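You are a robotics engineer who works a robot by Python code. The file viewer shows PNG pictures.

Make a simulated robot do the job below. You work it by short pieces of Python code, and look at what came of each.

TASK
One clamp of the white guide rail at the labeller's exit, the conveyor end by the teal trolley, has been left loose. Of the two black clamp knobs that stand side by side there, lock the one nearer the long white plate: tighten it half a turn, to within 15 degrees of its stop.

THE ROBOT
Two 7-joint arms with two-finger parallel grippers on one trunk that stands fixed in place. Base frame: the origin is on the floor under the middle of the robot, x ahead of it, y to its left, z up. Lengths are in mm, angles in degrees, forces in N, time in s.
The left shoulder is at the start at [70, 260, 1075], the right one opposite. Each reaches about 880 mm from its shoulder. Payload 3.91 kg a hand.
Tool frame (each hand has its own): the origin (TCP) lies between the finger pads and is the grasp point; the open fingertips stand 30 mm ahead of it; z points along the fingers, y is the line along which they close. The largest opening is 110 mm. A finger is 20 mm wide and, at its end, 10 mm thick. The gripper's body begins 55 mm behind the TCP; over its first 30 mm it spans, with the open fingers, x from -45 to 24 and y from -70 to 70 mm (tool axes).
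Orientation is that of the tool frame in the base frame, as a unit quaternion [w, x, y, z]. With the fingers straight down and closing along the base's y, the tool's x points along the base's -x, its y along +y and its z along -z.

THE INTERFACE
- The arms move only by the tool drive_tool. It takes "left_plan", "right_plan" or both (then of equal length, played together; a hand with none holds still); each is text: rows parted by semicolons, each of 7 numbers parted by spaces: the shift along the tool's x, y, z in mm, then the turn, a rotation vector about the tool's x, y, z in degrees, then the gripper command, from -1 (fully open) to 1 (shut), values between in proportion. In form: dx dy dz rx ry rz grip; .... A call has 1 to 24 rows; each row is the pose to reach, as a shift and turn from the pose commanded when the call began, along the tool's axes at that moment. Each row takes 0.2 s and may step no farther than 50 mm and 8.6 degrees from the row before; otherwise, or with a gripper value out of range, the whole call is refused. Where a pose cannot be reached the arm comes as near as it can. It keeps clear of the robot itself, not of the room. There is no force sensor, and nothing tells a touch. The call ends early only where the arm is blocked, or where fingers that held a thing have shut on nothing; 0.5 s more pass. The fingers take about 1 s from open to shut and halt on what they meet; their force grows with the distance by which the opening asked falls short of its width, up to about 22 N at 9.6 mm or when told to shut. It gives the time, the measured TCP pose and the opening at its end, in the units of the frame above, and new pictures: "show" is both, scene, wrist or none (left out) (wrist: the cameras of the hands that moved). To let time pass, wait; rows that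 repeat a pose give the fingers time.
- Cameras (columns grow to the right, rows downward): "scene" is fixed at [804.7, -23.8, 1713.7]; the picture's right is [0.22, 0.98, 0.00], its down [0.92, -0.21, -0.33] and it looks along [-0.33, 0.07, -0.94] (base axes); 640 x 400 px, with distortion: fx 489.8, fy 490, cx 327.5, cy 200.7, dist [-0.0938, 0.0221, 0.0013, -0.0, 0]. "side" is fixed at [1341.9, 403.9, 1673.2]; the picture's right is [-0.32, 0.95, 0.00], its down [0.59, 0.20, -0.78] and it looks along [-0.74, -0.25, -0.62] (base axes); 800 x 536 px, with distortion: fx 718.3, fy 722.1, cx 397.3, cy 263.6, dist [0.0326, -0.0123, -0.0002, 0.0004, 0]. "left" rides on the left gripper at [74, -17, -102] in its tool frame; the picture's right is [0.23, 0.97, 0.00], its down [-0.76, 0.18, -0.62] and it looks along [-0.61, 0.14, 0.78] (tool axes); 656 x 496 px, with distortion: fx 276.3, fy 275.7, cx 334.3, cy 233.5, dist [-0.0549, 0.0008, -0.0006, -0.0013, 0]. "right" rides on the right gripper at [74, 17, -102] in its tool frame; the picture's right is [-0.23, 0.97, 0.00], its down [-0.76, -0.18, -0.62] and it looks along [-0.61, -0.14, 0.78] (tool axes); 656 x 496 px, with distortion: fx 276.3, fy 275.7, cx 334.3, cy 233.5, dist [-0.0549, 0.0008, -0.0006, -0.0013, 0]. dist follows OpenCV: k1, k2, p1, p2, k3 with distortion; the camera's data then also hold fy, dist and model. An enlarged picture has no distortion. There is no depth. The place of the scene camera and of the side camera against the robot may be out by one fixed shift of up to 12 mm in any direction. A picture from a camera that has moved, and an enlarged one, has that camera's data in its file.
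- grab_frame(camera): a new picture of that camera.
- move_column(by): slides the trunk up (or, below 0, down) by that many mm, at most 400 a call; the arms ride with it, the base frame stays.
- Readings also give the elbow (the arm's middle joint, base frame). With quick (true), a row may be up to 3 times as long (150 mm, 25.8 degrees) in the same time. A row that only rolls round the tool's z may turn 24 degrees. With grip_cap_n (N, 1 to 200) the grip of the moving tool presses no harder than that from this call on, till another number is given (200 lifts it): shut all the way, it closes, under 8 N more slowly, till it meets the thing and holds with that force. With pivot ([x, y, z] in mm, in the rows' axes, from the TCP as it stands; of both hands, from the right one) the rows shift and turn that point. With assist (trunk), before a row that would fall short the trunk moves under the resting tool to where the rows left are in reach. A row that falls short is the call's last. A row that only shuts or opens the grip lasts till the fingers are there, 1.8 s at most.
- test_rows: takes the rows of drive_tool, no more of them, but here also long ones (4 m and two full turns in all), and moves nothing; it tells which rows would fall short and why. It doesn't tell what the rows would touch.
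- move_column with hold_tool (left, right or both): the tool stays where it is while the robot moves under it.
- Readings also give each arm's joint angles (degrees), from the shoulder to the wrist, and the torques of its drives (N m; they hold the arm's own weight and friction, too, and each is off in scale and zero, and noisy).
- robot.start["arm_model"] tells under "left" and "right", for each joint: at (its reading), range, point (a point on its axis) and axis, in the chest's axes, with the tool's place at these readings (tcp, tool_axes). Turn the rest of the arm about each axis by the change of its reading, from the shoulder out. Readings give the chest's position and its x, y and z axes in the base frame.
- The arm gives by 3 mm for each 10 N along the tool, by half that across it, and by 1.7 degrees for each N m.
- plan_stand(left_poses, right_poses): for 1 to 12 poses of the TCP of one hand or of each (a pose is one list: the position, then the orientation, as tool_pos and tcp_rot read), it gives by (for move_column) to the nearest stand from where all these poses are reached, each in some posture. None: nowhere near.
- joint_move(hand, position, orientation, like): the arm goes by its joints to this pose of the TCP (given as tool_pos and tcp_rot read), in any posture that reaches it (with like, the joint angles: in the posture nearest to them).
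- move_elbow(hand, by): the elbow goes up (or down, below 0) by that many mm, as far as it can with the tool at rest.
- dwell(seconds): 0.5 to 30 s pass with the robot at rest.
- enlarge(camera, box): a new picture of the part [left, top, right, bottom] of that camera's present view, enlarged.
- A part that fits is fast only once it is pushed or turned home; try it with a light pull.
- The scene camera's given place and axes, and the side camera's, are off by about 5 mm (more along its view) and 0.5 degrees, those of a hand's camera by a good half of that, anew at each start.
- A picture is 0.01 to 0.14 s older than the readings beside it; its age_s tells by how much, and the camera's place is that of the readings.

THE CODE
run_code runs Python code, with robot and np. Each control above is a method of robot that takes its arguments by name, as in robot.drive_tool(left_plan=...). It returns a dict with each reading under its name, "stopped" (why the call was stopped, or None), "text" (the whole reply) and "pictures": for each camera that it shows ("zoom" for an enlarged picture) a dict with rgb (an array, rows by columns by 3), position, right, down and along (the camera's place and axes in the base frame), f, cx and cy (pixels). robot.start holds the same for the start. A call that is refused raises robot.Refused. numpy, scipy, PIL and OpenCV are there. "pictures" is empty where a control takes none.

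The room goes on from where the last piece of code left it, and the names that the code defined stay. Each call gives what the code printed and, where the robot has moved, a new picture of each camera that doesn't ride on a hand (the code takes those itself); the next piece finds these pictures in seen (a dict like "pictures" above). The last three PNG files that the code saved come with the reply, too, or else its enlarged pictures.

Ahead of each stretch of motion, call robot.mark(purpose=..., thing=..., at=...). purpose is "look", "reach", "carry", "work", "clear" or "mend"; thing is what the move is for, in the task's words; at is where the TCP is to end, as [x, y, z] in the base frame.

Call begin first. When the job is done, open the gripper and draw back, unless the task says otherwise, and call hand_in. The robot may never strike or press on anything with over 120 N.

Request:
begin()

```text
The code runs in /workdir/runs/start0.
time: 0.0
left_tool_pos: [566.7, 280.8, 1145.6]
left_tcp_rot: [0.0, 0.0, 1.0, 0.0]
left_width: 110.1
left_joint angles: [142.8, 11.3, -143.6, 66.7, -83.7, 60.8, 122.8]
left_joint torques: [19.41, -1.52, 2.21, -5.8, 0.04, 0.01, -0.09]
left_elbow: [315.6, 315.1, 1356.6]
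right_tool_pos: [373.6, -98.9, 1166.9]
right_tcp_rot: [0.001, 0.0, 1.0, 0.001]
right_width: 110.2
right_joint angles: [160.2, 13.1, -116.0, 108.4, -57.8, 62.0, -172.3]
right_joint torques: [12.76, 2.41, 3.69, -5.54, -0.01, 0.03, 0.09]
right_elbow: [208.9, -317.6, 1422.2]
trunk travel left (down, up): [-585.0, 355.0]
chest position: [-0.3, 0.7, 1075.0]
chest axes: [[1.0, 0.0002, -0.0002], [-0.0002, 1.0, 0.0], [0.0002, 0.0, 1.0]]
at 0 s; pictures: scene, side
```

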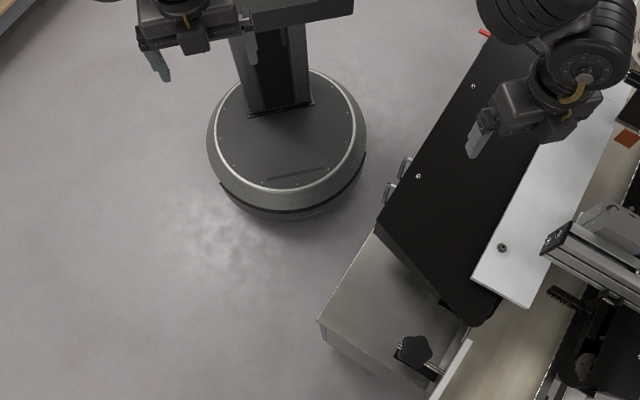

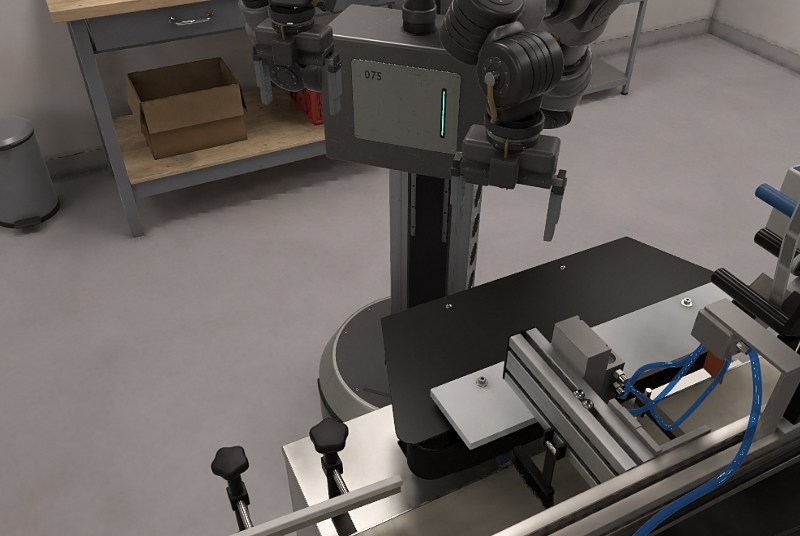

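```python
import json
from PIL import Image
print({k:(v if k not in('pictures',) else list(v.keys())) for k,v in robot.start.items()})
def save(p,n): Image.fromarray(p['rgb'].astype(np.uint8)).save(n)
z1=robot.enlarge(camera='side',box=[190,390,410,536]); 
z2=robot.enlarge(camera='scene',box=[365,310,495,400]); 
l=robot.grab_frame(camera='left')
print(z1['text'])
save(z1['pictures']['zoom'],'z1.png');save(z2['pictures']['zoom'],'z2.png');save(l['pictures']['left'],'l.png')
for p in (z1['pictures']['zoom'],z2['pictures']['zoom'],l['pictures']['left']): print({k:(v if k!='rgb' else v.shape) for k,v in p.items()})
```

```text
{'stopped': None, 'text': 'time: 0.0\nleft_tool_pos: [566.7, 280.8, 1145.6]\nleft_tcp_rot: [0.0, 0.0, 1.0, 0.0]\nleft_width: 110.1\nleft_joint angles: [142.8, 11.3, -143.6, 66.7, -83.7, 60.8, 122.8]\nleft_joint torques: [19.41, -1.52, 2.21, -5.8, 0.04, 0.01, -0.09]\nleft_elbow: [315.6, 315.1, 1356.6]\nright_tool_pos: [373.6, -98.9, 1166.9]\nright_tcp_rot: [0.001, 0.0, 1.0, 0.001]\nright_width: 110.2\nright_joint angles: [160.2, 13.1, -116.0, 108.4, -57.8, 62.0, -172.3]\nright_joint torques: [12.76, 2.41, 3.69, -5.54, -0.01, 0.03, 0.09]\nright_elbow: [208.9, -317.6, 1422.2]\ntrunk travel left (down, up): [-585.0, 355.0]\nchest position: [-0.3, 0.7, 1075.0]\nchest axes: [[1.0, 0.0002, -0.0002], [-0.0002, 1.0, 0.0], [0.0002, 0.0, 1.0]]', 'time': 0.0, 'left_tool_pos': [566.7, 280.8, 1145.6], 'left_tcp_rot': [0.0, 0.0, 1.0, 0.0], 'left_width': 110.1, 'left_joint angles': [142.8, 11.3, -143.6, 66.7, -83.7, 60.8, 122.8], 'left_joint torques': [19.41, -1.52, 2.21, -5.8, 0.04, 0.01, -0.09], 'left_elbow': [315.6, 315.1, 1356.6], 'right_tool_pos': [373.6, -98.9, 1166.9], 'right_tcp_rot': [0.001, 0.0, 1.0, 0.001], 'right_width': 110.2, 'right_joint angles': [160.2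, 13.1, -116.0, 108.4, -57.8, 62.0, -172.3], 'right_joint torques': [12.76, 2.41, 3.69, -5.54, -0.01, 0.03, 0.09], 'right_elbow': [208.9, -317.6, 1422.2], 'trunk travel left (down, up)': [-585.0, 355.0], 'chest position': [-0.3, 0.7, 1075.0], 'chest axes': [[1.0, 0.0002, -0.0002], [-0.0002, 1.0, 0.0], [0.0002, 0.0, 1.0]], 'pictures': ['scene', 'right', 'left', 'side'], 'arm_model': {'left': {'at': [142.77, 11.33, -143.63, 66.72, -83.65, 60.81, 122.76], 'range': [[-66.0, 170.0], [-23.0, 147.0], [-147.0, 147.0], [2.0, 144.0], [-84.0, 84.0], [-115.0, 115.0], [-172.0, 172.0]], 'point': [[69.8, 187.7, 0.1], [69.8, 260.1, 0.1], [137.2, 282.4, 88.7], [316.4, 316.4, 283.3], [530.6, 223.2, 297.9], [567.3, 280.1, 260.1], [567.3, 280.1, 205.1]], 'axis': [[0.0, -1.0, 0.0], [-0.7963, 0.0, 0.6049], [-0.5932, -0.1964, -0.7808], [0.3765, 0.7896, -0.4846], [-0.2636, -0.4102, -0.8731], [-0.8411, 0.541, -0.0002], [-0.0003, 0.0, 1.0]], 'slides': [False, False, False, False, False, False, False], 'tcp': [567.3, 280.1, 70.1], 'tool_axes': [[-1.0, -0.0002, -0.0003], [-0.0002, 1.0, 0.0], [0.0003, 0.0, -1.0]]}, 'right': {'at': [160.23, 13.09, -116.03, 108.45, -57.81, 61.96, -172.34], 'range': [[-66.0, 170.0], [-23.0, 147.0], [-147.0, 147.0], [2.0, 144.0], [-84.0, 84.0], [-115.0, 115.0], [-172.0, 172.0]], 'point': [[69.8, -187.8, 0.1], [69.8, -260.2, 0.1], [107.2, -285.9, 104.1], [209.4, -318.8, 348.3], [305.7, -107.6, 317.9], [373.5, -98.3, 281.5], [373.6, -98.3, 226.5]], 'axis': [[0.0, -1.0, 0.0], [0.9411, 0.0, -0.338], [0.3293, -0.2266, 0.9166], [-0.8121, 0.4274, 0.3973], [0.4648, 0.062, 0.8832], [-0.134, 0.991, 0.001], [0.0011, 0.0011, -1.0]], 'slides': [False, False, False, False, False, False, False], 'tcp': [373.7, -98.1, 91.5], 'tool_axes': [[-1.0, -0.0006, -0.0011], [-0.0006, 1.0, 0.0011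], [0.0011, 0.0011, -1.0]]}}}
3.65 times; it has an f, cx and cy of its own
{'position': array([1341.9,  403.9, 1673.2]), 'right': array([-0.3218,  0.9468,  0.    ]), 'down': array([ 0.5903,  0.2006, -0.7819]), 'along': array([-0.7403, -0.2516, -0.6235]), 'f': 2619.4, 'cx': 753.6, 'cy': -451.8, 'age_s': 0.028, 'rgb': (538, 800, 3)}
{'position': array([ 804.7,  -23.8, 1713.7]), 'right': array([0.2213, 0.9752, 0.    ]), 'down': array([ 0.9189, -0.2085, -0.3349]), 'along': array([-0.3266,  0.0741, -0.9422]), 'f': 2060.6, 'cx': -120.7, 'cy': -461.9, 'age_s': 0.043, 'rgb': (397, 640, 3)}
{'position': array([ 493.5,  264.2, 1246.2]), 'right': array([-2.260e-01,  9.741e-01, -9.000e-04]), 'down': array([0.7613, 0.1772, 0.6238]), 'along': array([ 0.6078,  0.1403, -0.7816]), 'f': 276.3, 'cx': 334.3, 'cy': 233.5, 'fy': 275.7, 'dist': array([-0.0549,  0.0008, -0.0006, -0.0013,  0.    ]), 'model': 'radial', 'age_s': 0.027, 'rgb': (496, 656, 3)}
at 0 s; pictures: z1.png, z2.png, l.png
```

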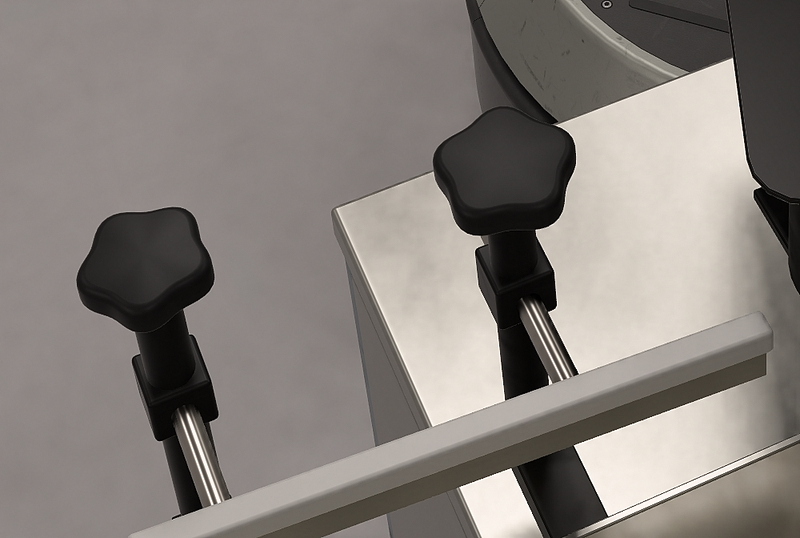

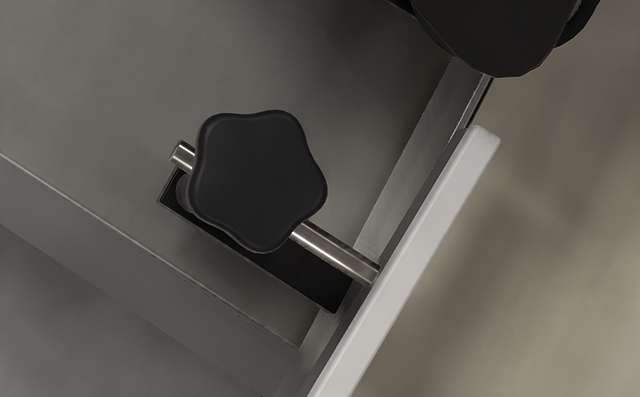

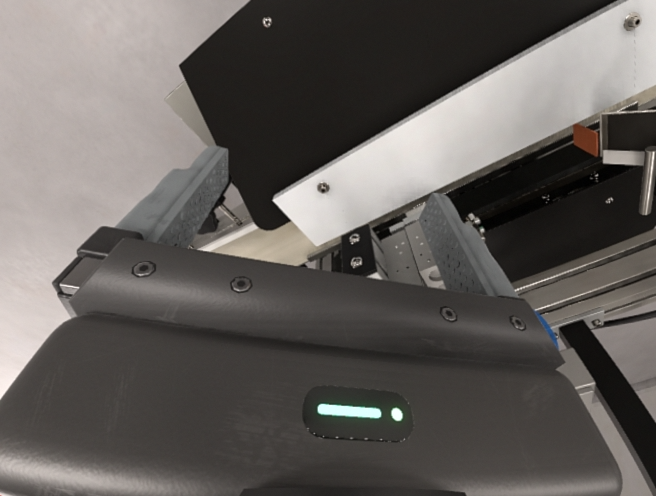

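```python
import cv2
zs=robot.enlarge(camera='side',box=[270,400,390,480])['pictures']['zoom']
zc=robot.enlarge(camera='scene',box=[365,318,469,383])['pictures']['zoom']
r=robot.grab_frame(camera='right')['pictures']['right']
def boost(p,g=0.5): return (255*(p['rgb']/255.)**g).astype(np.uint8)
Image.fromarray(boost(zs)).save('z1.png');Image.fromarray(boost(zc)).save('z2.png');save(r,'r.png')
for p in (zs,zc,r): print({k:(v if k!='rgb' else v.shape) for k,v in p.items()})
def ray(p,u,v):
    if 'dist' in p and p['dist'] is not None:
        K=np.array([[p['f'],0,p['cx']],[0,p.get('fy',p['f']),p['cy']],[0,0,1]])
        x,y=cv2.undistortPoints(np.array([[[u,v]]],float),K,np.array(p['dist'],float))[0,0]
    else: x,y=(u-p['cx'])/p['f'],(v-p['cy'])/p['f']
    d=x*np.array(p['right'])+y*np.array(p['down'])+np.array(p['along'])
    return np.array(p['position'],float),d/np.linalg.norm(d)
def tri(rs):
    A=np.zeros((3,3));b=np.zeros(3)
    for o,d in rs:
        M=np.eye(3)-np.outer(d,d);A+=M;b+=M@o
    X=np.linalg.solve(A,b)
    return X,[np.linalg.norm(np.cross(X-o,d)) for o,d in rs]
def proj(p,X):
    X=np.atleast_2d(X)-np.array(p['position'])
    c=np.stack([X@p['right'],X@p['down'],X@p['along']],1)
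    if 'dist' in p and p['dist'] is not None:
        K=np.array([[p['f'],0,p['cx']],[0,p.get('fy',p['f']),p['cy']],[0,0,1]])
        return cv2.projectPoints(c,np.zeros(3),np.zeros(3),K,np.array(p['dist'],float))[0][:,0]
    return np.stack([p['cx']+p['f']*c[:,0]/c[:,2],p['cy']+p['f']*c[:,1]/c[:,2]],1)
def onz(p,u,v,z):
    o,d=ray(p,u,v);return o+d*(z-o[2])/d[2]
A=z1['pictures']['zoom'];B=z2['pictures']['zoom']
print(tri([ray(A,504,160),ray(B,260,180)]))
print(tri([ray(A,762,314),ray(B,475,124)]))
```

```text
{'position': array([1341.9,  403.9, 1673.2]), 'right': array([-0.3218,  0.9468,  0.    ]), 'down': array([ 0.5903,  0.2006, -0.7819]), 'along': array([-0.7403, -0.2516, -0.6235]), 'f': 4798.1, 'cx': 848.5, 'cy': -900.7, 'age_s': 0.028, 'rgb': (538, 800, 3)}
{'position': array([ 804.7,  -23.8, 1713.7]), 'right': array([0.2213, 0.9752, 0.    ]), 'down': array([ 0.9189, -0.2085, -0.3349]), 'along': array([-0.3266,  0.0741, -0.9422]), 'f': 2864.2, 'cx': -212.1, 'cy': -689.1, 'age_s': 0.043, 'rgb': (397, 640, 3)}
{'position': array([ 300.3,  -80.9, 1268.2]), 'right': array([2.267e-01, 9.739e-01, 8.000e-04]), 'down': array([ 0.7612, -0.1777,  0.6236]), 'along': array([ 0.6075, -0.1408, -0.7817]), 'f': 276.3, 'cx': 334.3, 'cy': 233.5, 'fy': 275.7, 'dist': array([-0.0549,  0.0008, -0.0006, -0.0013,  0.    ]), 'model': 'radial', 'age_s': 0.02, 'rgb': (496, 656, 3)}
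(array([803.56077678, 123.36813949, 911.65360582]), [np.float64(2.5624787063071675), np.float64(2.562478706307227)])
(array([802.28761457, 221.57054096, 862.32016983]), [np.float64(2.2041452004685183), np.float64(2.2041452004684423)])
at 0 s; pictures: z1.png, z2.png, r.png
```

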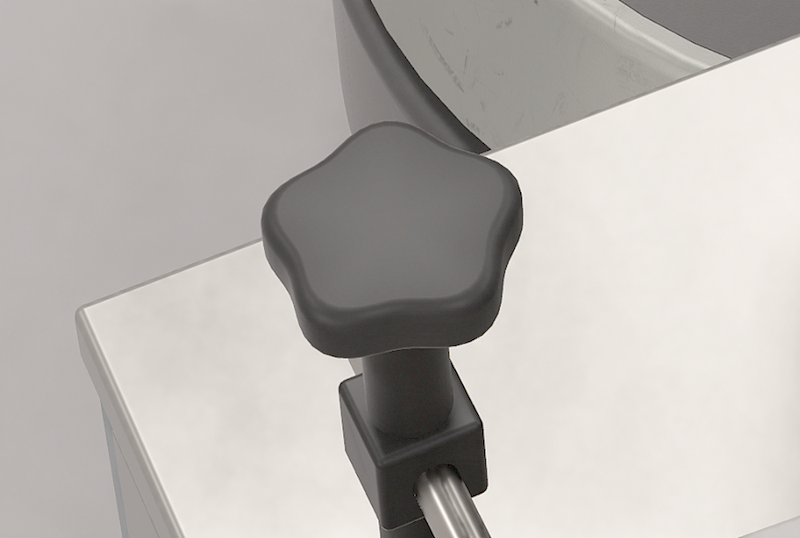

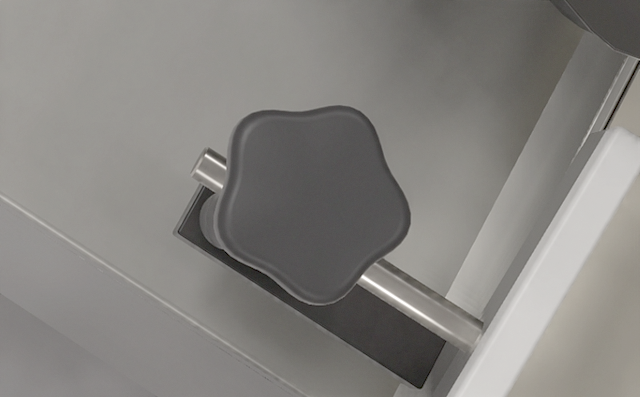

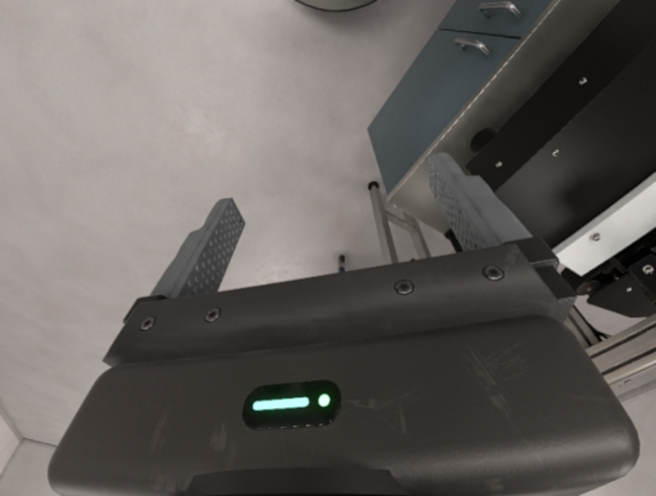

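```python
from scipy.spatial.transform import Rotation as Rot
from scipy.optimize import least_squares
AM=robot.start['arm_model']
def fk(q,hand='left',full=False):
    m=AM[hand];R=np.eye(3);t=np.zeros(3);pts=[]
    for i in range(7):
        a=np.array(m['axis'][i]);a=a/np.linalg.norm(a);p=np.array(m['point'][i])
        pts.append(R@p+t)
        Ri=Rot.from_rotvec(a*np.radians(q[i]-m['at'][i])).as_matrix()
        t=t+R@(p-Ri@p);R=R@Ri
    P=R@np.array(m['tcp'])+t;T=R@np.array(m['tool_axes']).T
    return (P,T,np.array(pts)) if full else (P,T)
def quat(R): q=Rot.from_matrix(R).as_quat();return [float(q[3]),float(q[0]),float(q[1]),float(q[2])]
def q2R(q): return Rot.from_quat([q[1],q[2],q[3],q[0]]).as_matrix()
R0=np.diag([-1.,1,-1])
def Rz(a): return Rot.from_euler('z',a,degrees=True).as_matrix()
def Ry(a): return Rot.from_euler('y',a,degrees=True).as_matrix()
def ori(az,tilt,flip=False):
    R=Rz(az)@Ry(-tilt)@R0
    return R@Rz(180) if flip else R
print(ori(0,30))
K0=np.array([803.5,123.4,903])
for tilt in (0,10,20,30,45,60,75,90):
    s=''
    for az in range(-90,71,10):
        try:
            o=robot.plan_stand(left_poses=[list(map(float,K0))+quat(ori(az,tilt))])
            s+=f" {az}:{o.get('by')}"
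        except robot.Refused as e: s+=f' {az}:R'
    print(tilt,s)
print(o)
print('other knob',onz(A,146,258,911.6))
```

```text
[[-0.8660254  0.         0.5      ]
 [ 0.         1.         0.       ]
 [-0.5        0.        -0.8660254]]
0  -90:None -80:None -70:None -60:None -50:None -40:None -30:None -20:None -10:None 0:None 10:None 20:None 30:None 40:None 50:None 60:None 70:None
10  -90:None -80:None -70:None -60:None -50:None -40:None -30:None -20:None -10:None 0:None 10:None 20:None 30:None 40:None 50:None 60:None 70:None
20  -90:None -80:None -70:None -60:None -50:None -40:None -30:None -20:None -10:None 0:None 10:None 20:None 30:None 40:None 50:None 60:None 70:None
30  -90:None -80:None -70:None -60:None -50:None -40:None -30:None -20:0.0 -10:0.0 0:0.0 10:None 20:None 30:None 40:None 50:None 60:None 70:None
45  -90:None -80:None -70:None -60:None -50:0.0 -40:0.0 -30:0.0 -20:0.0 -10:0.0 0:0.0 10:0.0 20:0.0 30:0.0 40:None 50:None 60:None 70:None
60  -90:None -80:None -70:None -60:0.0 -50:0.0 -40:0.0 -30:0.0 -20:0.0 -10:0.0 0:0.0 10:0.0 20:0.0 30:0.0 40:-100.0 50:None 60:None 70:None
75  -90:None -80:None -70:None -60:-100.0 -50:-100.0 -40:-100.0 -30:-100.0 -20:-100.0 -10:-100.0 0:-100.0 10:-100.0 20:-100.0 30:-100.0 40:-100.0 50:None 60:None 70:None
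90  -90:None -80:None -70:None -60:-100.0 -50:-100.0 -40:-100.0 -30:-100.0 -20:-100.0 -10:-100.0 0:-100.0 10:-100.0 20:-100.0 30:-100.0 40:-100.0 50:None 60:None 70:None
{'stopped': None, 'text': 'by: None', 'by': None, 'pictures': {}}
other knob [880.8649947   23.85297931 911.6       ]
at 0 s; pictures: scene, side
```

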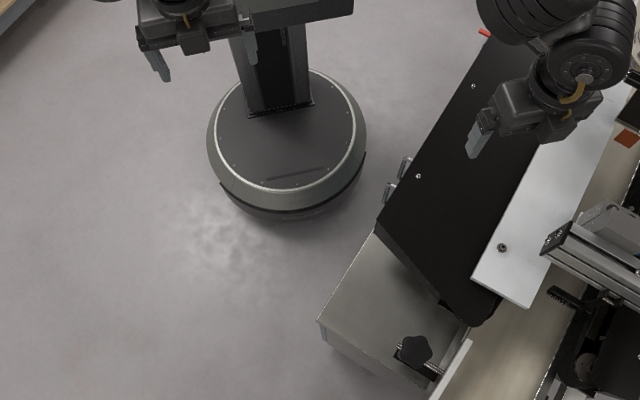

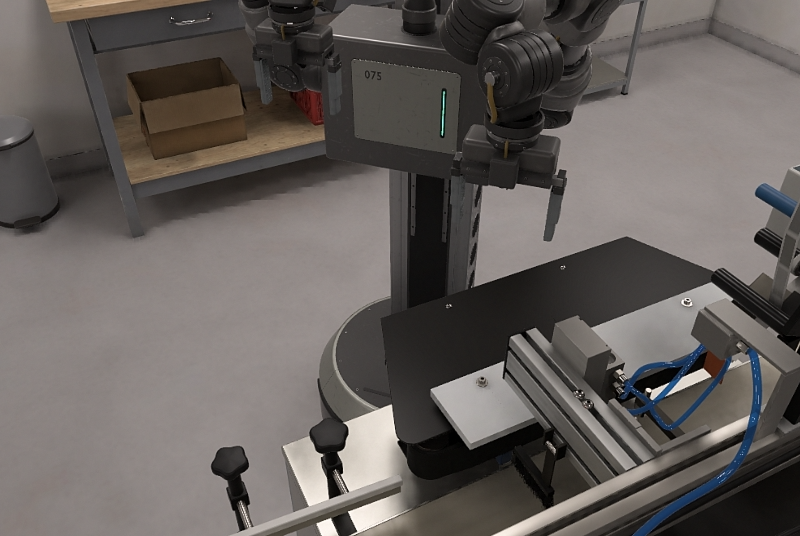

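```python
S=robot.start['pictures']['scene'];D=robot.start['pictures']['side'];Lp=l['pictures']['left']
print({k:(v if k!='rgb' else v.shape) for k,v in S.items()})
for n,a,b,c in [('white bolt',(502,247),(482,380),(323,188)),('black screw',(418,176),(448,306),(267,21)),('white corner',(471,278),(431,389),(273,199)),('white corner2',(528,308),(470,444),(317,246)),('black corner',(376,221),(382,318),(179,66)),('steel corner',(316,320),(283,446),None),('black screw2',(473,86),(562,267),None)]:
    print(n,tri([ray(S,*a),ray(D,*b)]))
    if c: print('   with left',tri([ray(S,*a),ray(D,*b),ray(Lp,*c)]))
e1=robot.enlarge(camera='side',box=[360,290,660,500])['pictures']['zoom']
e2=robot.enlarge(camera='scene',box=[360,180,640,400])['pictures']['zoom']
e3=robot.enlarge(camera='side',box=[420,90,620,250])['pictures']['zoom']
Image.fromarray(boost(e1,.6)).save('z1.png');Image.fromarray(boost(e2,.6)).save('z2.png');Image.fromarray(boost(e3,.6)).save('z3.png')
```

```text
{'position': array([ 804.7,  -23.8, 1713.7]), 'right': array([0.2213, 0.9752, 0.    ]), 'down': array([ 0.9189, -0.2085, -0.3349]), 'along': array([-0.3266,  0.0741, -0.9422]), 'f': 489.8, 'cx': 327.5, 'cy': 200.7, 'fy': 490.0, 'dist': array([-0.0938,  0.0221,  0.0013, -0.    ,  0.    ]), 'model': 'radial', 'age_s': 0.043, 'rgb': (400, 640, 3)}
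white bolt (array([678.27135656, 298.11820012, 943.97091629]), [np.float64(1.2686400692131616), np.float64(1.2686400692130602)])
   with left (array([671.8528671 , 295.96892623, 934.33026354]), [np.float64(7.466143609752314), np.float64(3.2043859416773217), np.float64(7.903364959426005)])
black screw (array([516.69054495, 206.80939266, 913.6644138 ]), [np.float64(1.233465105414097), np.float64(1.2334651054141137)])
   with left (array([511.82481767, 204.39392192, 909.93447034]), [np.float64(4.952087625813097), np.float64(2.2608150612000633), np.float64(6.1240076496876)])
white corner (array([713.50237344, 235.11258503, 939.55419489]), [np.float64(3.1249765729525514), np.float64(3.124976572952443)])
   with left (array([706.78400876, 232.92813019, 929.09543235]), [np.float64(7.967394605085895), np.float64(4.465440623358205), np.float64(7.222484061800121)])
white corner2 (array([781.77939841, 308.11145982, 939.37988937]), [np.float64(1.0356702727564875), np.float64(1.0356702727564004)])
   with left (array([776.46644298, 306.71566576, 928.64076121]), [np.float64(7.321096110541535), np.float64(3.133628436831304), np.float64(7.082928463273595)])
black corner (array([578.8098477 , 115.38848734, 913.68819168]), [np.float64(4.334360618680902), np.float64(4.334360618680923)])
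   with left (array([572.53674566, 112.88297336, 907.68834106]), [np.float64(7.165831225310767), np.float64(4.408632990632535), np.float64(5.951754654931457)])
steel corner (array([695.21199779, -20.83314221, 687.83599708]), [np.float64(3.6430192450024452), np.float64(3.6430192450025682)])
black screw2 (array([361.91632762, 362.71681198, 915.30785267]), [np.float64(0.18681964061361211), np.float64(0.1868196406136432)])
at 0 s; pictures: z1.png, z2.png, z3.png
```

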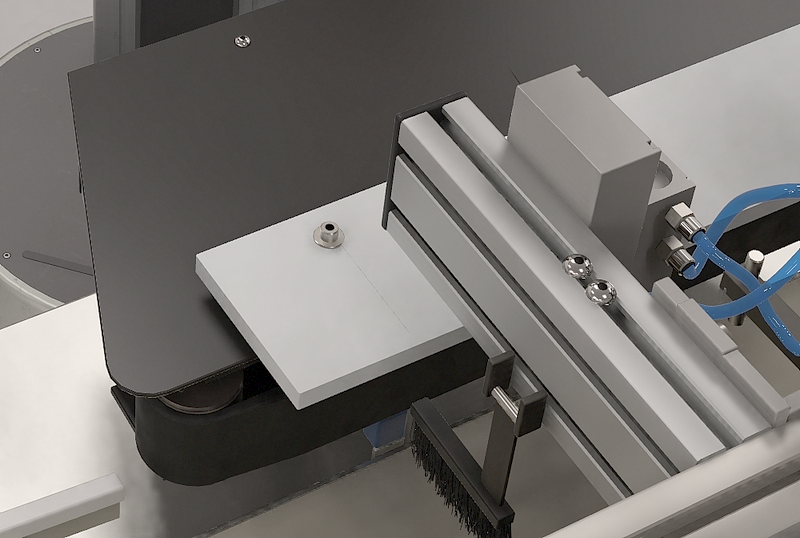

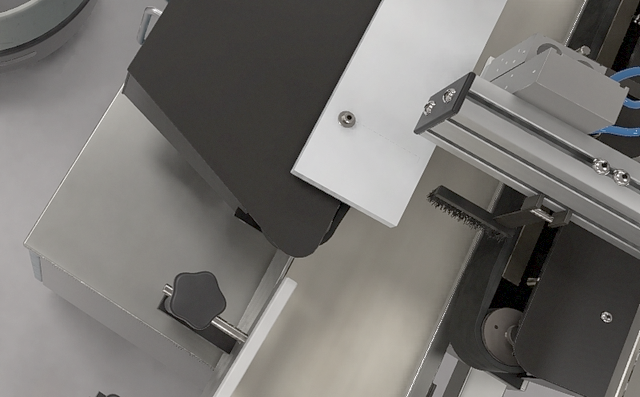

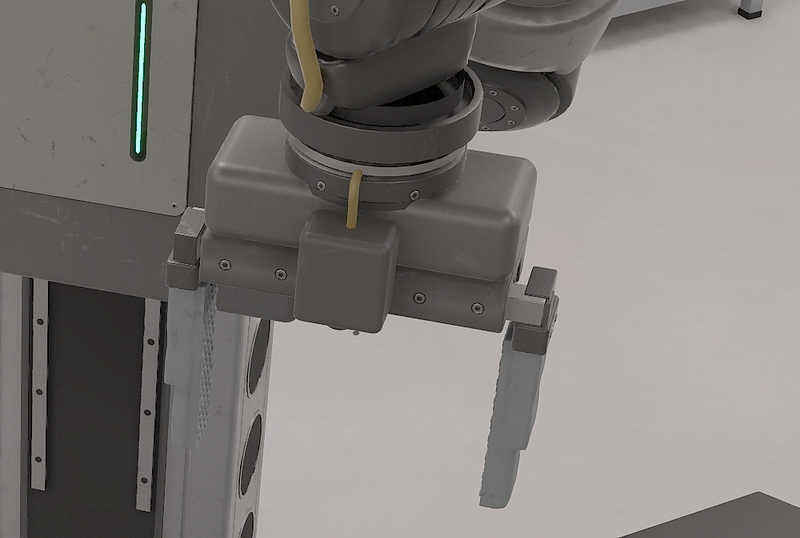

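```python
tips=[(243,113),(366,111),(410,222),(322,302),(221,236)]
P=np.array([onz(zc,u,v,908) for u,v in tips]);c=P.mean(0);print(c)
for p in P: print(np.linalg.norm(p-c),np.degrees(np.arctan2(p[1]-c[1],p[0]-c[0])))
print('black edge',[onz(e2,u,v,912).round() for u,v in [(128,72),(200,160),(275,246),(297,257),(320,245)]])
print('extrusion',tri([ray(e1,402,116),ray(e2,455,108)]),tri([ray(e1,467,93),ray(e2,474,74)]))
# knob thickness from side view
for z in (911.6,905,900,895,890,880,870,860,850): print(z,proj(zs,[803.56,123.37,z]).round(), proj(zs,[803.56+22*0.89,123.37+22*0.46,z]).round())
lo=np.array(AM['left']['range'])[:,0];hi=np.array(AM['left']['range'])[:,1]
def ik(P,R,q0,cz=1075,w=0.02,mid=0.0):
    Pc=np.array(P)-np.array([-0.3,0.7,cz])
    def f(q):
        p,T=fk(q)
        return np.concatenate([p-Pc,200*Rot.from_matrix(T@R.T).as_rotvec(),w*(q-q0)])
    s=least_squares(f,np.clip(q0,lo+.1,hi-.1),bounds=(lo,hi))
    return s.x,np.linalg.norm(s.fun[:6])
q0=np.array(AM['left']['at'])
for cz in (1075,1000):
  for tilt in (45,55,65):
    q=q0.copy();q[6]-=180
    print('cz',cz,'tilt',tilt)
    for az in (0,20,30,35,40,45,30,0,-30,-45,-50,-55,-60,-65):
        q,e=ik(K0,ori(az,tilt,True),q,cz);print('  ',az,q.round(),round(e,1),(fk(q,full=True)[2][3]+[0,0,cz]).round())
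```

```text
[803.11411238 121.22615475 908.        ]
27.806301245914266 -153.7478026815215
27.255168508084402 131.4744118829219
26.616641471808766 62.808479191787015
26.916769117031475 -10.848581933575321
27.08871114939657 -80.67281229342987
black edge [array([581., 113., 912.]), array([682., 158., 912.]), array([775., 204., 912.]), array([789., 220., 912.]), array([783., 245., 912.])]
extrusion (array([ 710.29878496,  331.82332101, 1068.09366719]), [np.float64(0.7408425956506537), np.float64(0.7408425956505162)]) (array([ 687.11050643,  357.35814977, 1069.24976774]), [np.float64(1.3901706383837842), np.float64(1.3901706383839862)])
911.6 [[379. 225.]] [[387. 316.]]
905 [[381. 246.]] [[389. 337.]]
900 [[383. 262.]] [[391. 353.]]
895 [[384. 278.]] [[392. 369.]]
890 [[386. 294.]] [[394. 385.]]
880 [[389. 325.]] [[397. 416.]]
870 [[392. 356.]] [[400. 447.]]
860 [[394. 386.]] [[403. 477.]]
850 [[397. 416.]] [[406. 507.]]
cz 1075 tilt 45
   0 [ 107.    3. -132.   59.  -40.   -5.  -25.] 0.0 [ 438.  255. 1169.]
   20 [ 103.   -8. -132.   43.  -56.   -3.  -12.] 0.0 [ 436.  185. 1141.]
   30 [  98.  -18. -144.   22.  -61.   10.   -8.] 0.0 [ 424.  125. 1100.]
   35 [  95.  -21. -147.   15.  -64.   13.   -7.] 7.3 [ 419.  111. 1082.]
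   40 [  95.  -21. -147.   15.  -65.   12.   -4.] 16.4 [ 418.  108. 1082.]
   45 [  95.  -21. -147.   15.  -67.   12.   -0.] 25.8 [ 417.  106. 1081.]
   30 [  98.  -18. -145.   23.  -61.   11.   -7.] 0.0 [ 424.  125. 1101.]
   0 [ 110.    0. -140.   60.  -36.   -2.  -19.] 0.0 [ 434.  243. 1180.]
   -30 [ 109.    9. -143.   62.  -12.   11.  -45.] 0.0 [ 434.  303. 1175.]
   -45 [ 106.   11. -144.   54.   -3.   25.  -56.] 0.0 [ 437.  312. 1156.]
   -50 [ 105.   11. -144.   50.   -0.   31.  -59.] 0.0 [ 439.  312. 1147.]
   -55 [ 103.   10. -144.   46.    2.   37.  -62.] 0.0 [ 442.  309. 1135.]
   -60 [ 101.    9. -143.   40.    5.   44.  -64.] 0.0 [ 444.  304. 1120.]
   -65 [  98.    8. -142.   32.    7.   52.  -67.] 0.0 [ 447.  295. 1101.]
cz 1075 tilt 55
   0 [ 108.    5. -134.   68.  -35.  -20.  -22.] 0.0 [ 438.  269. 1169.]
   20 [ 103.   -6. -131.   52.  -56.  -19.   -7.] 0.0 [ 438.  197. 1142.]
   30 [  99.  -14. -131.   34.  -63.  -14.   -6.] 0.0 [ 431.  147. 1110.]
   35 [  93.  -22. -146.   16.  -64.    1.   -5.] 0.1 [ 414.  101. 1070.]
   40 [  93.  -23. -147.   14.  -66.    1.   -3.] 10.7 [ 412.   97. 1066.]
   45 [  93.  -23. -147.   15.  -68.    1.    1.] 21.8 [ 412.   97. 1069.]
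   30 [ 101.  -16. -143.   37.  -60.   -6.    2.] 0.0 [ 427.  138. 1118.]
   0 [ 111.    1. -144.   69.  -30.  -16.  -14.] 0.0 [ 433.  246. 1186.]
   -30 [ 109.   12. -147.   68.   -0.   -1.  -44.] 0.0 [ 432.  319. 1174.]
   -45 [ 106.   14. -147.   60.   10.   15.  -54.] 0.0 [ 435.  333. 1150.]
   -50 [ 104.   14. -147.   55.   13.   22.  -56.] 0.0 [ 437.  334. 1139.]
   -55 [ 102.   14. -146.   50.   16.   28.  -58.] 0.0 [ 439.  332. 1125.]
   -60 [  99.   13. -144.   44.   18.   36.  -60.] 0.0 [ 442.  328. 1108.]
   -65 [  95.   12. -141.   35.   20.   45.  -62.] 0.0 [ 445.  320. 1086.]
cz 1075 tilt 65
   0 [ 107.    5. -137.   73.  -29.  -33.  -20.] 0.0 [ 439.  273. 1163.]
   20 [ 101.   -5. -129.   56.  -56.  -34.   -5.] 0.0 [ 441.  202. 1130.]
   30 [  97.  -12. -127.   39.  -64.  -31.   -4.] 0.0 [ 434.  155. 1100.]
   35 [  93.  -18. -127.   25.  -66.  -29.   -8.] 0.0 [ 424.  123. 1076.]
   40 [  88.  -21. -105.    7.  -58.  -46.  -31.] 0.1 [ 412.   96. 1056.]
   45 [ 86. -21. -85.   4. -43. -63. -49.] 0.0 [ 413.   98. 1055.]
   30 [ 86.  -2. -86.  44. -57. -67. -37.] 0.0 [ 446.  217. 1051.]
   0 [ 90.  17. -99.  72. -33. -47. -55.] 0.0 [ 441.  340. 1070.]
   -30 [  90.   26. -103.   72.  -14.  -13.  -79.] 0.0 [ 424.  397. 1067.]
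   -45 [  90.   26. -105.   63.  -11.    9.  -87.] 0.0 [ 424.  396. 1065.]
   -50 [  90.   25. -105.   59.  -10.   17.  -89.] 0.0 [ 426.  390. 1064.]
   -55 [  89.   23. -106.   54.  -10.   25.  -91.] 0.0 [ 429.  382. 1063.]
   -60 [  89.   21. -107.   48.   -9.   34.  -93.] 0.0 [ 433.  369. 1061.]
   -65 [  89.   18. -109.   40.   -8.   43.  -95.] 0.0 [ 438.  351. 1056.]
cz 1000 tilt 45
   0 [ 114.    2. -131.   58.  -44.    1.  -26.] 0.0 [ 424.  252. 1136.]
   20 [ 110.   -9. -133.   41.  -59.    5.  -14.] 0.0 [ 424.  178. 1108.]
   30 [ 103.  -20. -147.   17.  -64.   19.  -12.] 1.3 [ 417.  116. 1055.]
   35 [ 103.  -20. -147.   17.  -66.   18.   -9.] 10.0 [ 415.  112. 1053.]
   40 [ 103.  -21. -147.   17.  -68.   17.   -6.] 19.0 [ 414.  109. 1052.]
   45 [ 103.  -21. -147.   17.  -70.   16.   -3.] 28.3 [ 413.  106. 1051.]
   30 [ 103.  -20. -147.   17.  -64.   19.  -13.] 1.3 [ 417.  115. 1055.]
   0 [ 116.    1. -137.   59.  -40.    4.  -21.] 0.0 [ 421.  244. 1145.]
   -30 [ 115.   10. -138.   61.  -19.   17.  -47.] 0.0 [ 421.  306. 1138.]
   -45 [ 112.   11. -139.   54.  -10.   30.  -57.] 0.0 [ 426.  315. 1120.]
   -50 [ 111.   11. -140.   50.   -7.   36.  -61.] 0.0 [ 429.  314. 1111.]
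   -55 [ 109.   11. -140.   46.   -5.   42.  -63.] 0.0 [ 432.  310. 1101.]
   -60 [ 107.   10. -140.   40.   -2.   49.  -66.] 0.0 [ 437.  305. 1087.]
   -65 [ 104.    8. -139.   32.    0.   56.  -68.] 0.0 [ 442.  294. 1069.]
cz 1000 tilt 55
   0 [ 115.    5. -132.   68.  -39.  -14.  -22.] 0.0 [ 423.  270. 1139.]
   20 [ 111.   -6. -131.   52.  -58.  -12.   -8.] 0.0 [ 426.  195. 1114.]
   30 [ 106.  -15. -134.   34.  -66.   -7.   -7.] 0.0 [ 422.  143. 1081.]
   35 [ 100.  -23. -147.   15.  -67.    7.   -9.] 0.5 [ 411.   98. 1035.]
   40 [ 100.  -23. -147.   16.  -69.    6.   -5.] 11.2 [ 411.   97. 1036.]
   45 [ 101.  -23. -147.   17.  -71.    6.   -1.] 22.2 [ 410.   97. 1039.]
   30 [ 108.  -16. -141.   37.  -63.   -1.   -2.] 0.0 [ 419.  138. 1087.]
   0 [ 117.    2. -139.   69.  -35.  -11.  -16.] 0.0 [ 418.  256. 1152.]
   -30 [ 116.   13. -142.   69.   -7.    4.  -44.] 0.0 [ 416.  328. 1140.]
   -45 [ 112.   15. -142.   61.    3.   20.  -54.] 0.0 [ 422.  341. 1117.]
   -50 [ 111.   15. -142.   57.    6.   26.  -57.] 0.0 [ 425.  341. 1107.]
   -55 [ 108.   15. -142.   52.    9.   33.  -59.] 0.0 [ 429.  339. 1094.]
   -60 [ 106.   14. -140.   46.   11.   40.  -61.] 0.0 [ 434.  335. 1079.]
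   -65 [ 103.   13. -138.   39.   13.   48.  -63.] 0.0 [ 439.  326. 1060.]
cz 1000 tilt 65
   0 [ 114.    6. -134.   74.  -34.  -28.  -20.] 0.0 [ 424.  279. 1135.]
   20 [ 110.   -5. -130.   58.  -59.  -27.   -4.] 0.0 [ 429.  201. 1107.]
   30 [ 105.  -13. -130.   42.  -67.  -23.   -3.] 0.0 [ 426.  153. 1077.]
   35 [ 102.  -18. -131.   28.  -70.  -20.   -6.] 0.0 [ 419.  121. 1052.]
   40 [  95.  -22. -103.    5.  -63.  -43.  -33.] 0.1 [ 409.   92. 1025.]
   45 [ 94. -21. -82.   2. -49. -63. -50.] 0.0 [ 410.   94. 1026.]
   30 [ 92.  -3. -81.  43. -65. -66. -36.] 0.0 [ 446.  212. 1020.]
   0 [ 93.  17. -89.  73. -44. -46. -56.] 0.0 [ 440.  342. 1023.]
   -30 [ 92.  27. -91.  73. -27. -14. -82.] 0.0 [ 421.  403. 1013.]
   -45 [ 92.  27. -92.  64. -25.   8. -91.] 0.0 [ 422.  402. 1014.]
   -50 [ 93.  26. -93.  60. -25.  16. -94.] 0.0 [ 424.  396. 1015.]
   -55 [ 93.  24. -94.  54. -25.  24. -97.] 0.0 [ 427.  387. 1017.]
   -60 [  94.   22.  -96.   48.  -25.   33. -100.] 0.0 [ 432.  373. 1020.]
   -65 [  94.   19.  -99.   41.  -24.   43. -102.] 0.0 [ 437.  355. 1021.]
at 0 s; pictures: none, as the robot has not moved
```

```python
from PIL import ImageDraw
def finger_pts(P,R,w):
    out=[]
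    for s in (-1,1):
        out.append(np.array([P+R@np.array([x,s*(w/2+t),30]) for x,t in [(-10,0),(10,0),(10,10),(-10,10)]]))
    return out
def overlay(p,polys,name,g=.6):
    im=Image.fromarray(boost(p,g));d=ImageDraw.Draw(im)
    for Q in polys:
        uv=proj(p,Q);d.line([tuple(x) for x in uv]+[tuple(uv[0])],fill=(255,0,0),width=1)
    if name: im.save(name)
    return im
st=robot.start
PL=np.array(st['left_tool_pos']);RL=q2R(st['left_tcp_rot']);PR=np.array(st['right_tool_pos']);RR=q2R(st['right_tcp_rot'])
polys=finger_pts(PL,RL,110)+finger_pts(PR,RR,110)
f1=robot.enlarge(camera='side',box=[440,165,574,255])['pictures']['zoom']
f2=robot.enlarge(camera='scene',box=[440,100,552,170])['pictures']['zoom']
f3=robot.enlarge(camera='scene',box=[130,10,274,100])['pictures']['zoom']
overlay(f1,polys,'z1.png');overlay(f2,polys,'z2.png');overlay(f3,polys,'z3.png')
def rows(P0,Rb,poses):
    out=[]
    for P,R,g in poses:
        d=Rb.T@(np.array(P)-P0);rv=np.degrees(Rot.from_matrix(Rb.T@R).as_rotvec())
        out.append(' '.join(f'{x:.2f}' for x in [*d,*rv])+f' {g:.3f}')
    return '; '.join(out)
for tilt in (45,50):
  for a0,a1 in ((30,-60),(34,-56)):
    def gp(az,back=8): 
        R=ori(az,tilt,True);return K0-back*R[:,2],R
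    ps=[(*gp(a0,80),-0.4),(*gp(a0),-0.4)]+[(*gp(a),-0.4) for a in np.linspace(a0,a1,10)[1:]]+[(*gp(a),-0.4) for a in np.linspace(a1,a0,10)[1:]]
    try: print(tilt,a0,robot.test_rows(left_plan=rows(PL,RL,ps))['text'])
    except robot.Refused as e: print('ref',e)
```

```text
45 30 left hand would fall short: row 1, 6, 17 (row 1: joint 3, 5 at its end (1 is at the shoulder); short by 282.0 mm and 133.0 degrees; another posture of the arm reaches the last pose; with assist the robot looks for a place from which the rows are in reach)
45 34 left hand would fall short: row 1, 2, 6, 17 (row 1: joint 3, 5 at its end (1 is at the shoulder); short by 291.0 mm and 132.0 degrees; another posture of the arm reaches the last pose; with assist the robot looks for a place from which the rows are in reach)
50 30 left hand would fall short: row 1, 6, 17 (row 1: joint 3, 5 at its end (1 is at the shoulder); short by 290.0 mm and 136.0 degrees; another posture of the arm reaches the last pose; with assist the robot looks for a place from which the rows are in reach)
50 34 left hand would fall short: row 1, 6, 17 (row 1: joint 3, 5 at its end (1 is at the shoulder); short by 298.0 mm and 136.0 degrees; another posture of the arm reaches the last pose; with assist the robot looks for a place from which the rows are in reach)
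at 0 s; pictures: scene, side, z1.png, z2.png, z3.png
```

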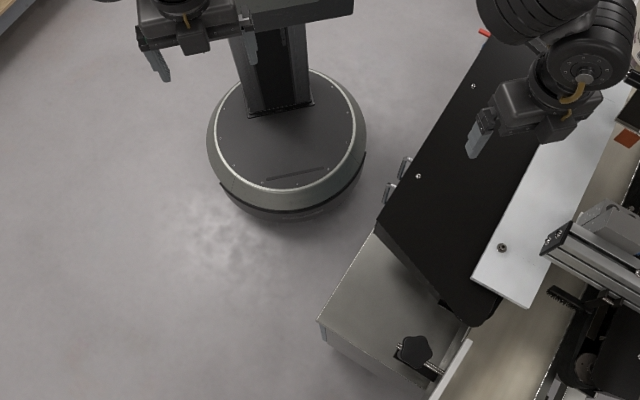

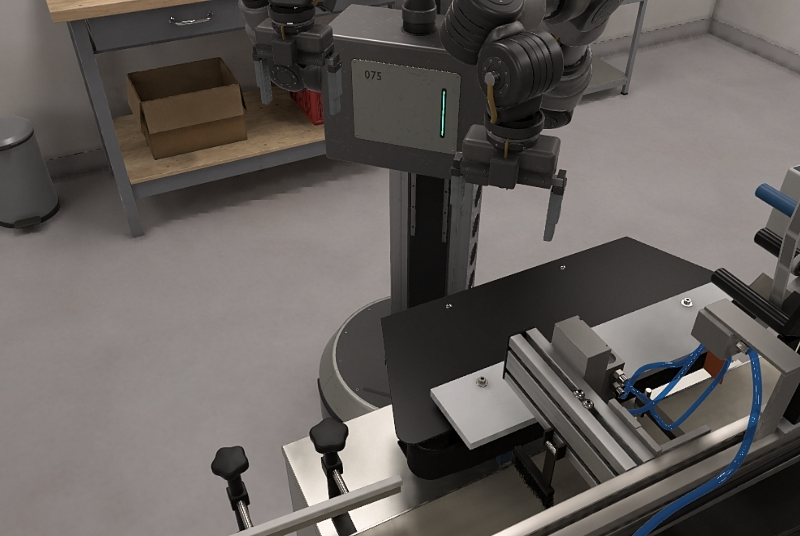

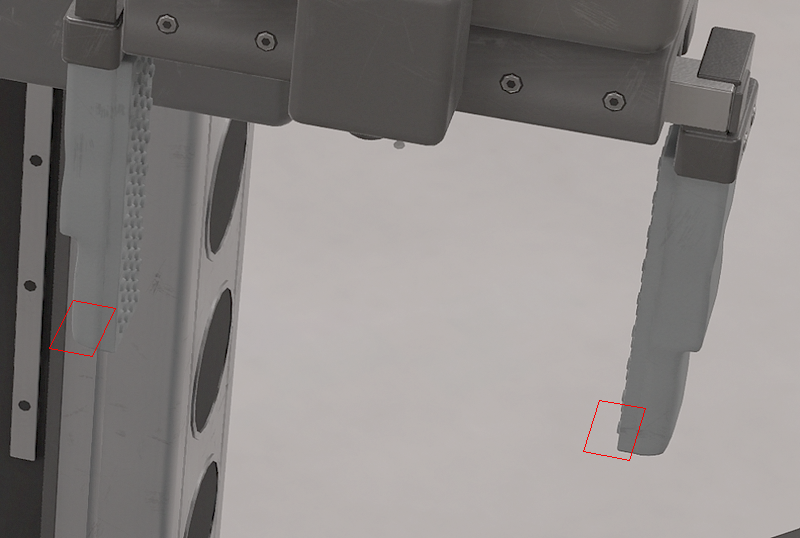

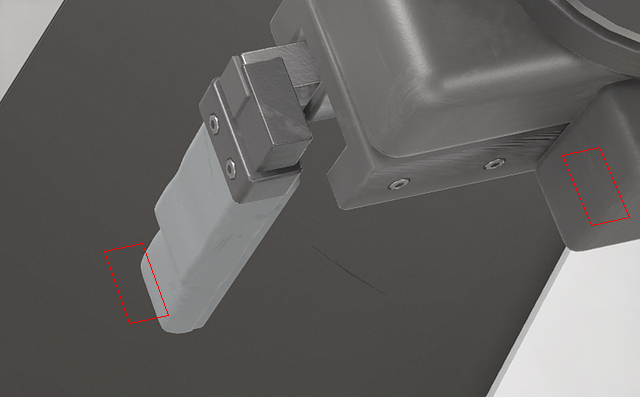

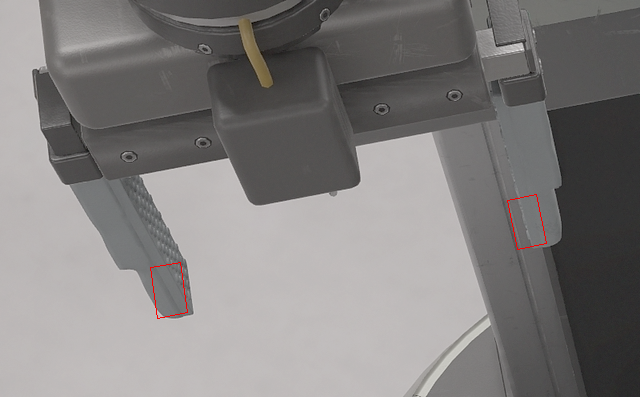

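```python
def rows(P0,Rb,poses):
    out=[];prev=np.zeros(3)
    for P,R,g in poses:
        d=Rb.T@(np.array(P)-P0);rv=np.degrees(Rot.from_matrix(Rb.T@R).as_rotvec())
        n=np.linalg.norm(rv)
        if n>1e-6:
            alt=rv*(n-360)/n
            if np.linalg.norm(alt-prev)<np.linalg.norm(rv-prev): rv=alt
        prev=rv
        out.append(' '.join(f'{x:.2f}' for x in [*d,*rv])+f' {g:.3f}')
    return '; '.join(out)
K1=np.array([799.,117.,897.])
def gp(az,tilt,back=8,K=None):
    R=ori(az,tilt,True);return (K1 if K is None else K)-back*R[:,2],R
def gw(w): return 1-2*w/110
def appr(s,a0,tilt,back=80):
    az=-25+(a0+25)*s**1.3
    R=Rz(az)@Ry(-tilt*s**0.9)@Rz(-az)@Rz((a0-180)*s)@R0
    Pe,Re=gp(a0,tilt,back)
    C=Pe-70*Re[:,2]
    P=(1-s)**2*PL+2*s*(1-s)*C+s*s*Pe
    return P,R,gw(110-30*s)
for tilt in (45,50,55):
  for a0,a1 in ((26,-64),(30,-60),(34,-56),(38,-54)):
    ps=[appr(s,a0,tilt) for s in np.linspace(0,1,9)[1:]]+[(*gp(a0,tilt),-0.4)]+[(*gp(a,tilt),-0.4) for a in np.linspace(a0,a1,8)[1:]]+[(*gp(a,tilt),-0.4) for a in np.linspace(a1,a0,8)[1:]]
    try: print(tilt,a0,robot.test_rows(left_plan=rows(PL,RL,ps))['text'])
    except robot.Refused as e: print('ref',e)
q=q0.copy()
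for s in np.linspace(0,1,11):
    P,R,g=appr(s,32,48);q,e=ik(P,R,q);pts=fk(q,full=True)[2]+[0,0,1075];print(P.round(),q.round(),round(e,1),pts[3].round(),pts[4].round(),pts[5].round())
for a in (32,20,0,-20,-40,-50,-58):
    P,R=gp(a,48);q,e=ik(P,R,q);pts=fk(q,full=True)[2]+[0,0,1075];print(a,q.round(),round(e,1),pts[3].round(),pts[4].round(),pts[5].round())
```

```text
45 26 every row is in reach
45 30 every row is in reach
45 34 every row is in reach
45 38 left hand would fall short: row 9, 23 (row 9: joint 2, 3 at its end (1 is at the shoulder); short by 48.0 mm and 0.0 degrees; another posture of the arm reaches the last pose; with assist the robot looks for a place from which the rows are in reach)
50 26 every row is in reach
50 30 every row is in reach
50 34 every row is in reach
50 38 every row is in reach
55 26 every row is in reach
55 30 every row is in reach
55 34 every row is in reach
55 38 every row is in reach
[ 567.  281. 1146.] [ 143.   11. -144.   67.  -84.   61.  123.] 0.0 [ 316.  316. 1359.] [ 530.  223. 1373.] [ 567.  280. 1336.]
[ 593.  239. 1117.] [ 140.   14. -134.   73.  -73.   51.  125.] 0.0 [ 326.  332. 1346.] [ 525.  209. 1352.] [ 575.  246. 1306.]
[ 618.  202. 1090.] [ 137.   14. -131.   76.  -65.   43.  120.] 0.0 [ 340.  329. 1333.] [ 527.  189. 1326.] [ 583.  212. 1277.]
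[ 641.  170. 1066.] [ 134.   12. -131.   78.  -58.   36.  113.] 0.0 [ 352.  315. 1323.] [ 532.  167. 1298.] [ 590.  181. 1248.]
[ 662.  143. 1043.] [ 132.    8. -132.   79.  -52.   29.  104.] 0.0 [ 363.  293. 1314.] [ 537.  143. 1272.] [ 595.  151. 1221.]
[ 681.  121. 1023.] [ 131.    4. -136.   78.  -48.   23.   93.] 0.0 [ 371.  265. 1306.] [ 541.  117. 1245.] [ 599.  122. 1194.]
[ 698.  104. 1004.] [ 130.   -1. -140.   77.  -44.   19.   82.] 0.0 [ 376.  232. 1297.] [ 545.   89. 1219.] [ 603.   96. 1168.]
[714.  91. 988.] [ 128.   -7. -145.   74.  -42.   16.   71.] 0.0 [ 379.  194. 1285.] [ 548.   61. 1193.] [ 607.   70. 1144.]
[727.  84. 973.] [ 125.  -12. -147.   70.  -46.   13.   56.] 0.0 [ 386.  165. 1263.] [ 553.   32. 1168.] [ 613.   47. 1120.]
[739.  82. 961.] [ 120.  -16. -147.   63.  -53.   11.   37.] 0.0 [ 394.  141. 1233.] [ 561.    4. 1143.] [ 620.   27. 1098.]
[749.  85. 951.] [ 114.  -19. -147.   53.  -62.    9.   16.] 0.0 [ 401.  119. 1196.] [ 572.  -21. 1120.] [ 629.   10. 1078.]
32 [ 100.  -19. -147.   30.  -61.    8.    1.] 0.0 [ 421.  121. 1114.] [ 620.    5. 1073.] [ 674.   38. 1029.]
20 [ 108.  -10. -143.   52.  -51.   -2.    1.] 0.0 [ 429.  174. 1163.] [ 608.   47. 1083.] [ 661.   66. 1029.]
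0 [ 112.   -1. -144.   67.  -32.   -7.  -13.] 0.0 [ 430.  238. 1194.] [ 601.  118. 1088.] [ 652.  116. 1029.]
-20 [ 112.    7. -147.   70.  -14.   -1.  -32.] 0.0 [ 429.  287. 1195.] [ 608.  187. 1082.] [ 661.  167. 1029.]
-40 [ 109.   11. -147.   63.   -0.   14.  -50.] 0.0 [ 432.  318. 1173.] [ 628.  241. 1070.] [ 687.  211. 1029.]
-50 [ 106.   12. -147.   56.    6.   25.  -56.] 0.0 [ 436.  322. 1155.] [ 642.  261. 1062.] [ 705.  229. 1029.]
-58 [ 103.   12. -146.   48.   10.   36.  -60.] 0.0 [ 440.  319. 1135.] [ 655.  273. 1055.] [ 721.  241. 1029.]
at 0 s; pictures: scene, side
```

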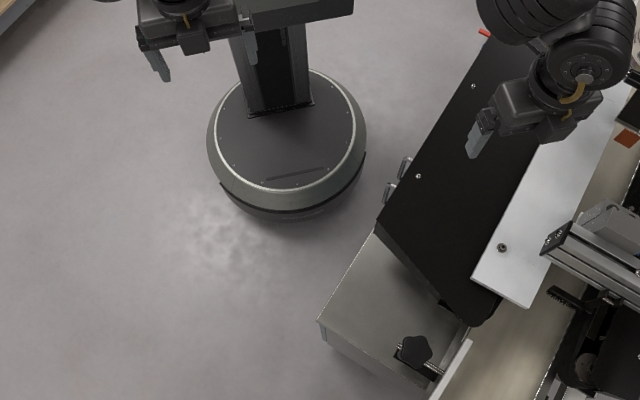

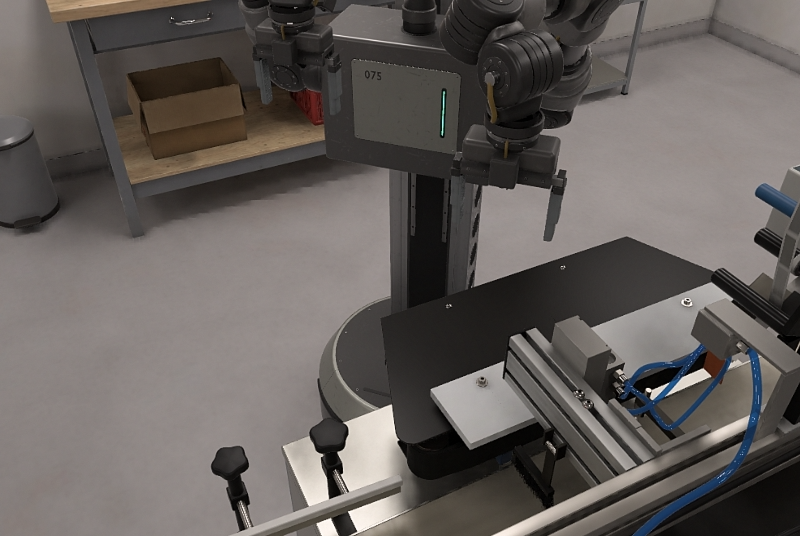

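```python
TILT=49;A0=32
def ease(n,r=3):
    v=np.ones(n)
    for i in range(r): 
        v[i]=min(v[i],(i+1)/(r+1));v[n-1-i]=min(v[n-1-i],(i+1)/(r+1))
    return np.cumsum(v)/v.sum()
cmd=[PL.copy(),RL.copy()]
def steps(ps):
    pr=(cmd[0],cmd[1]);o=[]
    for P,R,g in ps:
        o.append((np.linalg.norm(P-pr[0]),np.degrees(Rot.from_matrix(pr[1].T@R).magnitude())));pr=(P,R)
    return np.array(o)
def go(ps,show='wrist',**k):
    global last
    last=robot.drive_tool(left_plan=rows(cmd[0],cmd[1],ps),show=show,**k)
    cmd[0]=np.array(ps[-1][0]);cmd[1]=ps[-1][1]
    print('\n'.join(x for x in last['text'].split('\n') if not x.startswith('right')));print('stopped',last['stopped'])
    print('err',(np.array(last['left_tool_pos'])-cmd[0]).round(1),np.degrees(Rot.from_matrix(q2R(last['left_tcp_rot'])@cmd[1].T).as_rotvec()).round(2))
    return last
ps=[appr(min(s,1),A0,TILT,70) for s in ease(24,2)]
print(steps(ps).max(0))
rv=np.array([[float(x) for x in r_.split()] for r_ in rows(PL,RL,ps).split(';')])
print(np.linalg.norm(np.diff(rv[:,3:6],axis=0),axis=1).max())
t=robot.test_rows(left_plan=rows(PL,RL,ps))['text'];print(t)
if 'every row' in t:
    robot.mark(purpose='reach',thing='black clamp knob nearer the long white plate',at=[float(x) for x in gp(A0,TILT)[0]])
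    o1=go(ps);H1=o1['pictures']['left']
    overlay(H1,finger_pts(np.array(o1['left_tool_pos']),q2R(o1['left_tcp_rot']),o1['left_width']),'l.png')
```

```text
[26.02096438  8.33517992]
9.454131372051052
every row is in reach
time: 5.3
left_tool_pos: [755.8, 89.2, 941.7]
left_tcp_rot: [-0.114, 0.874, 0.249, 0.401]
left_width: 81.2
left_joint angles: [107.0, -14.6, -127.8, 45.0, -72.5, -8.1, 2.3]
left_joint torques: [25.31, 3.32, 2.4, -5.02, -0.07, -0.8, 0.0]
left_elbow: [416.8, 144.2, 1162.8]
left joints allow a turn about the tool's z of: [180.0, -360.0]
trunk travel left (down, up): [-585.0, 355.0]
chest position: [-0.4, 0.5, 1075.0]
chest axes: [[1.0, 0.0, -0.0001], [0.0, 1.0, 0.0002], [0.0001, -0.0002, 1.0]]
stopped None
err [ 1.6  0.2 -1.2] [ 0.13 -0.26 -0.21]
at 5 s; pictures: scene, side, l.png
```

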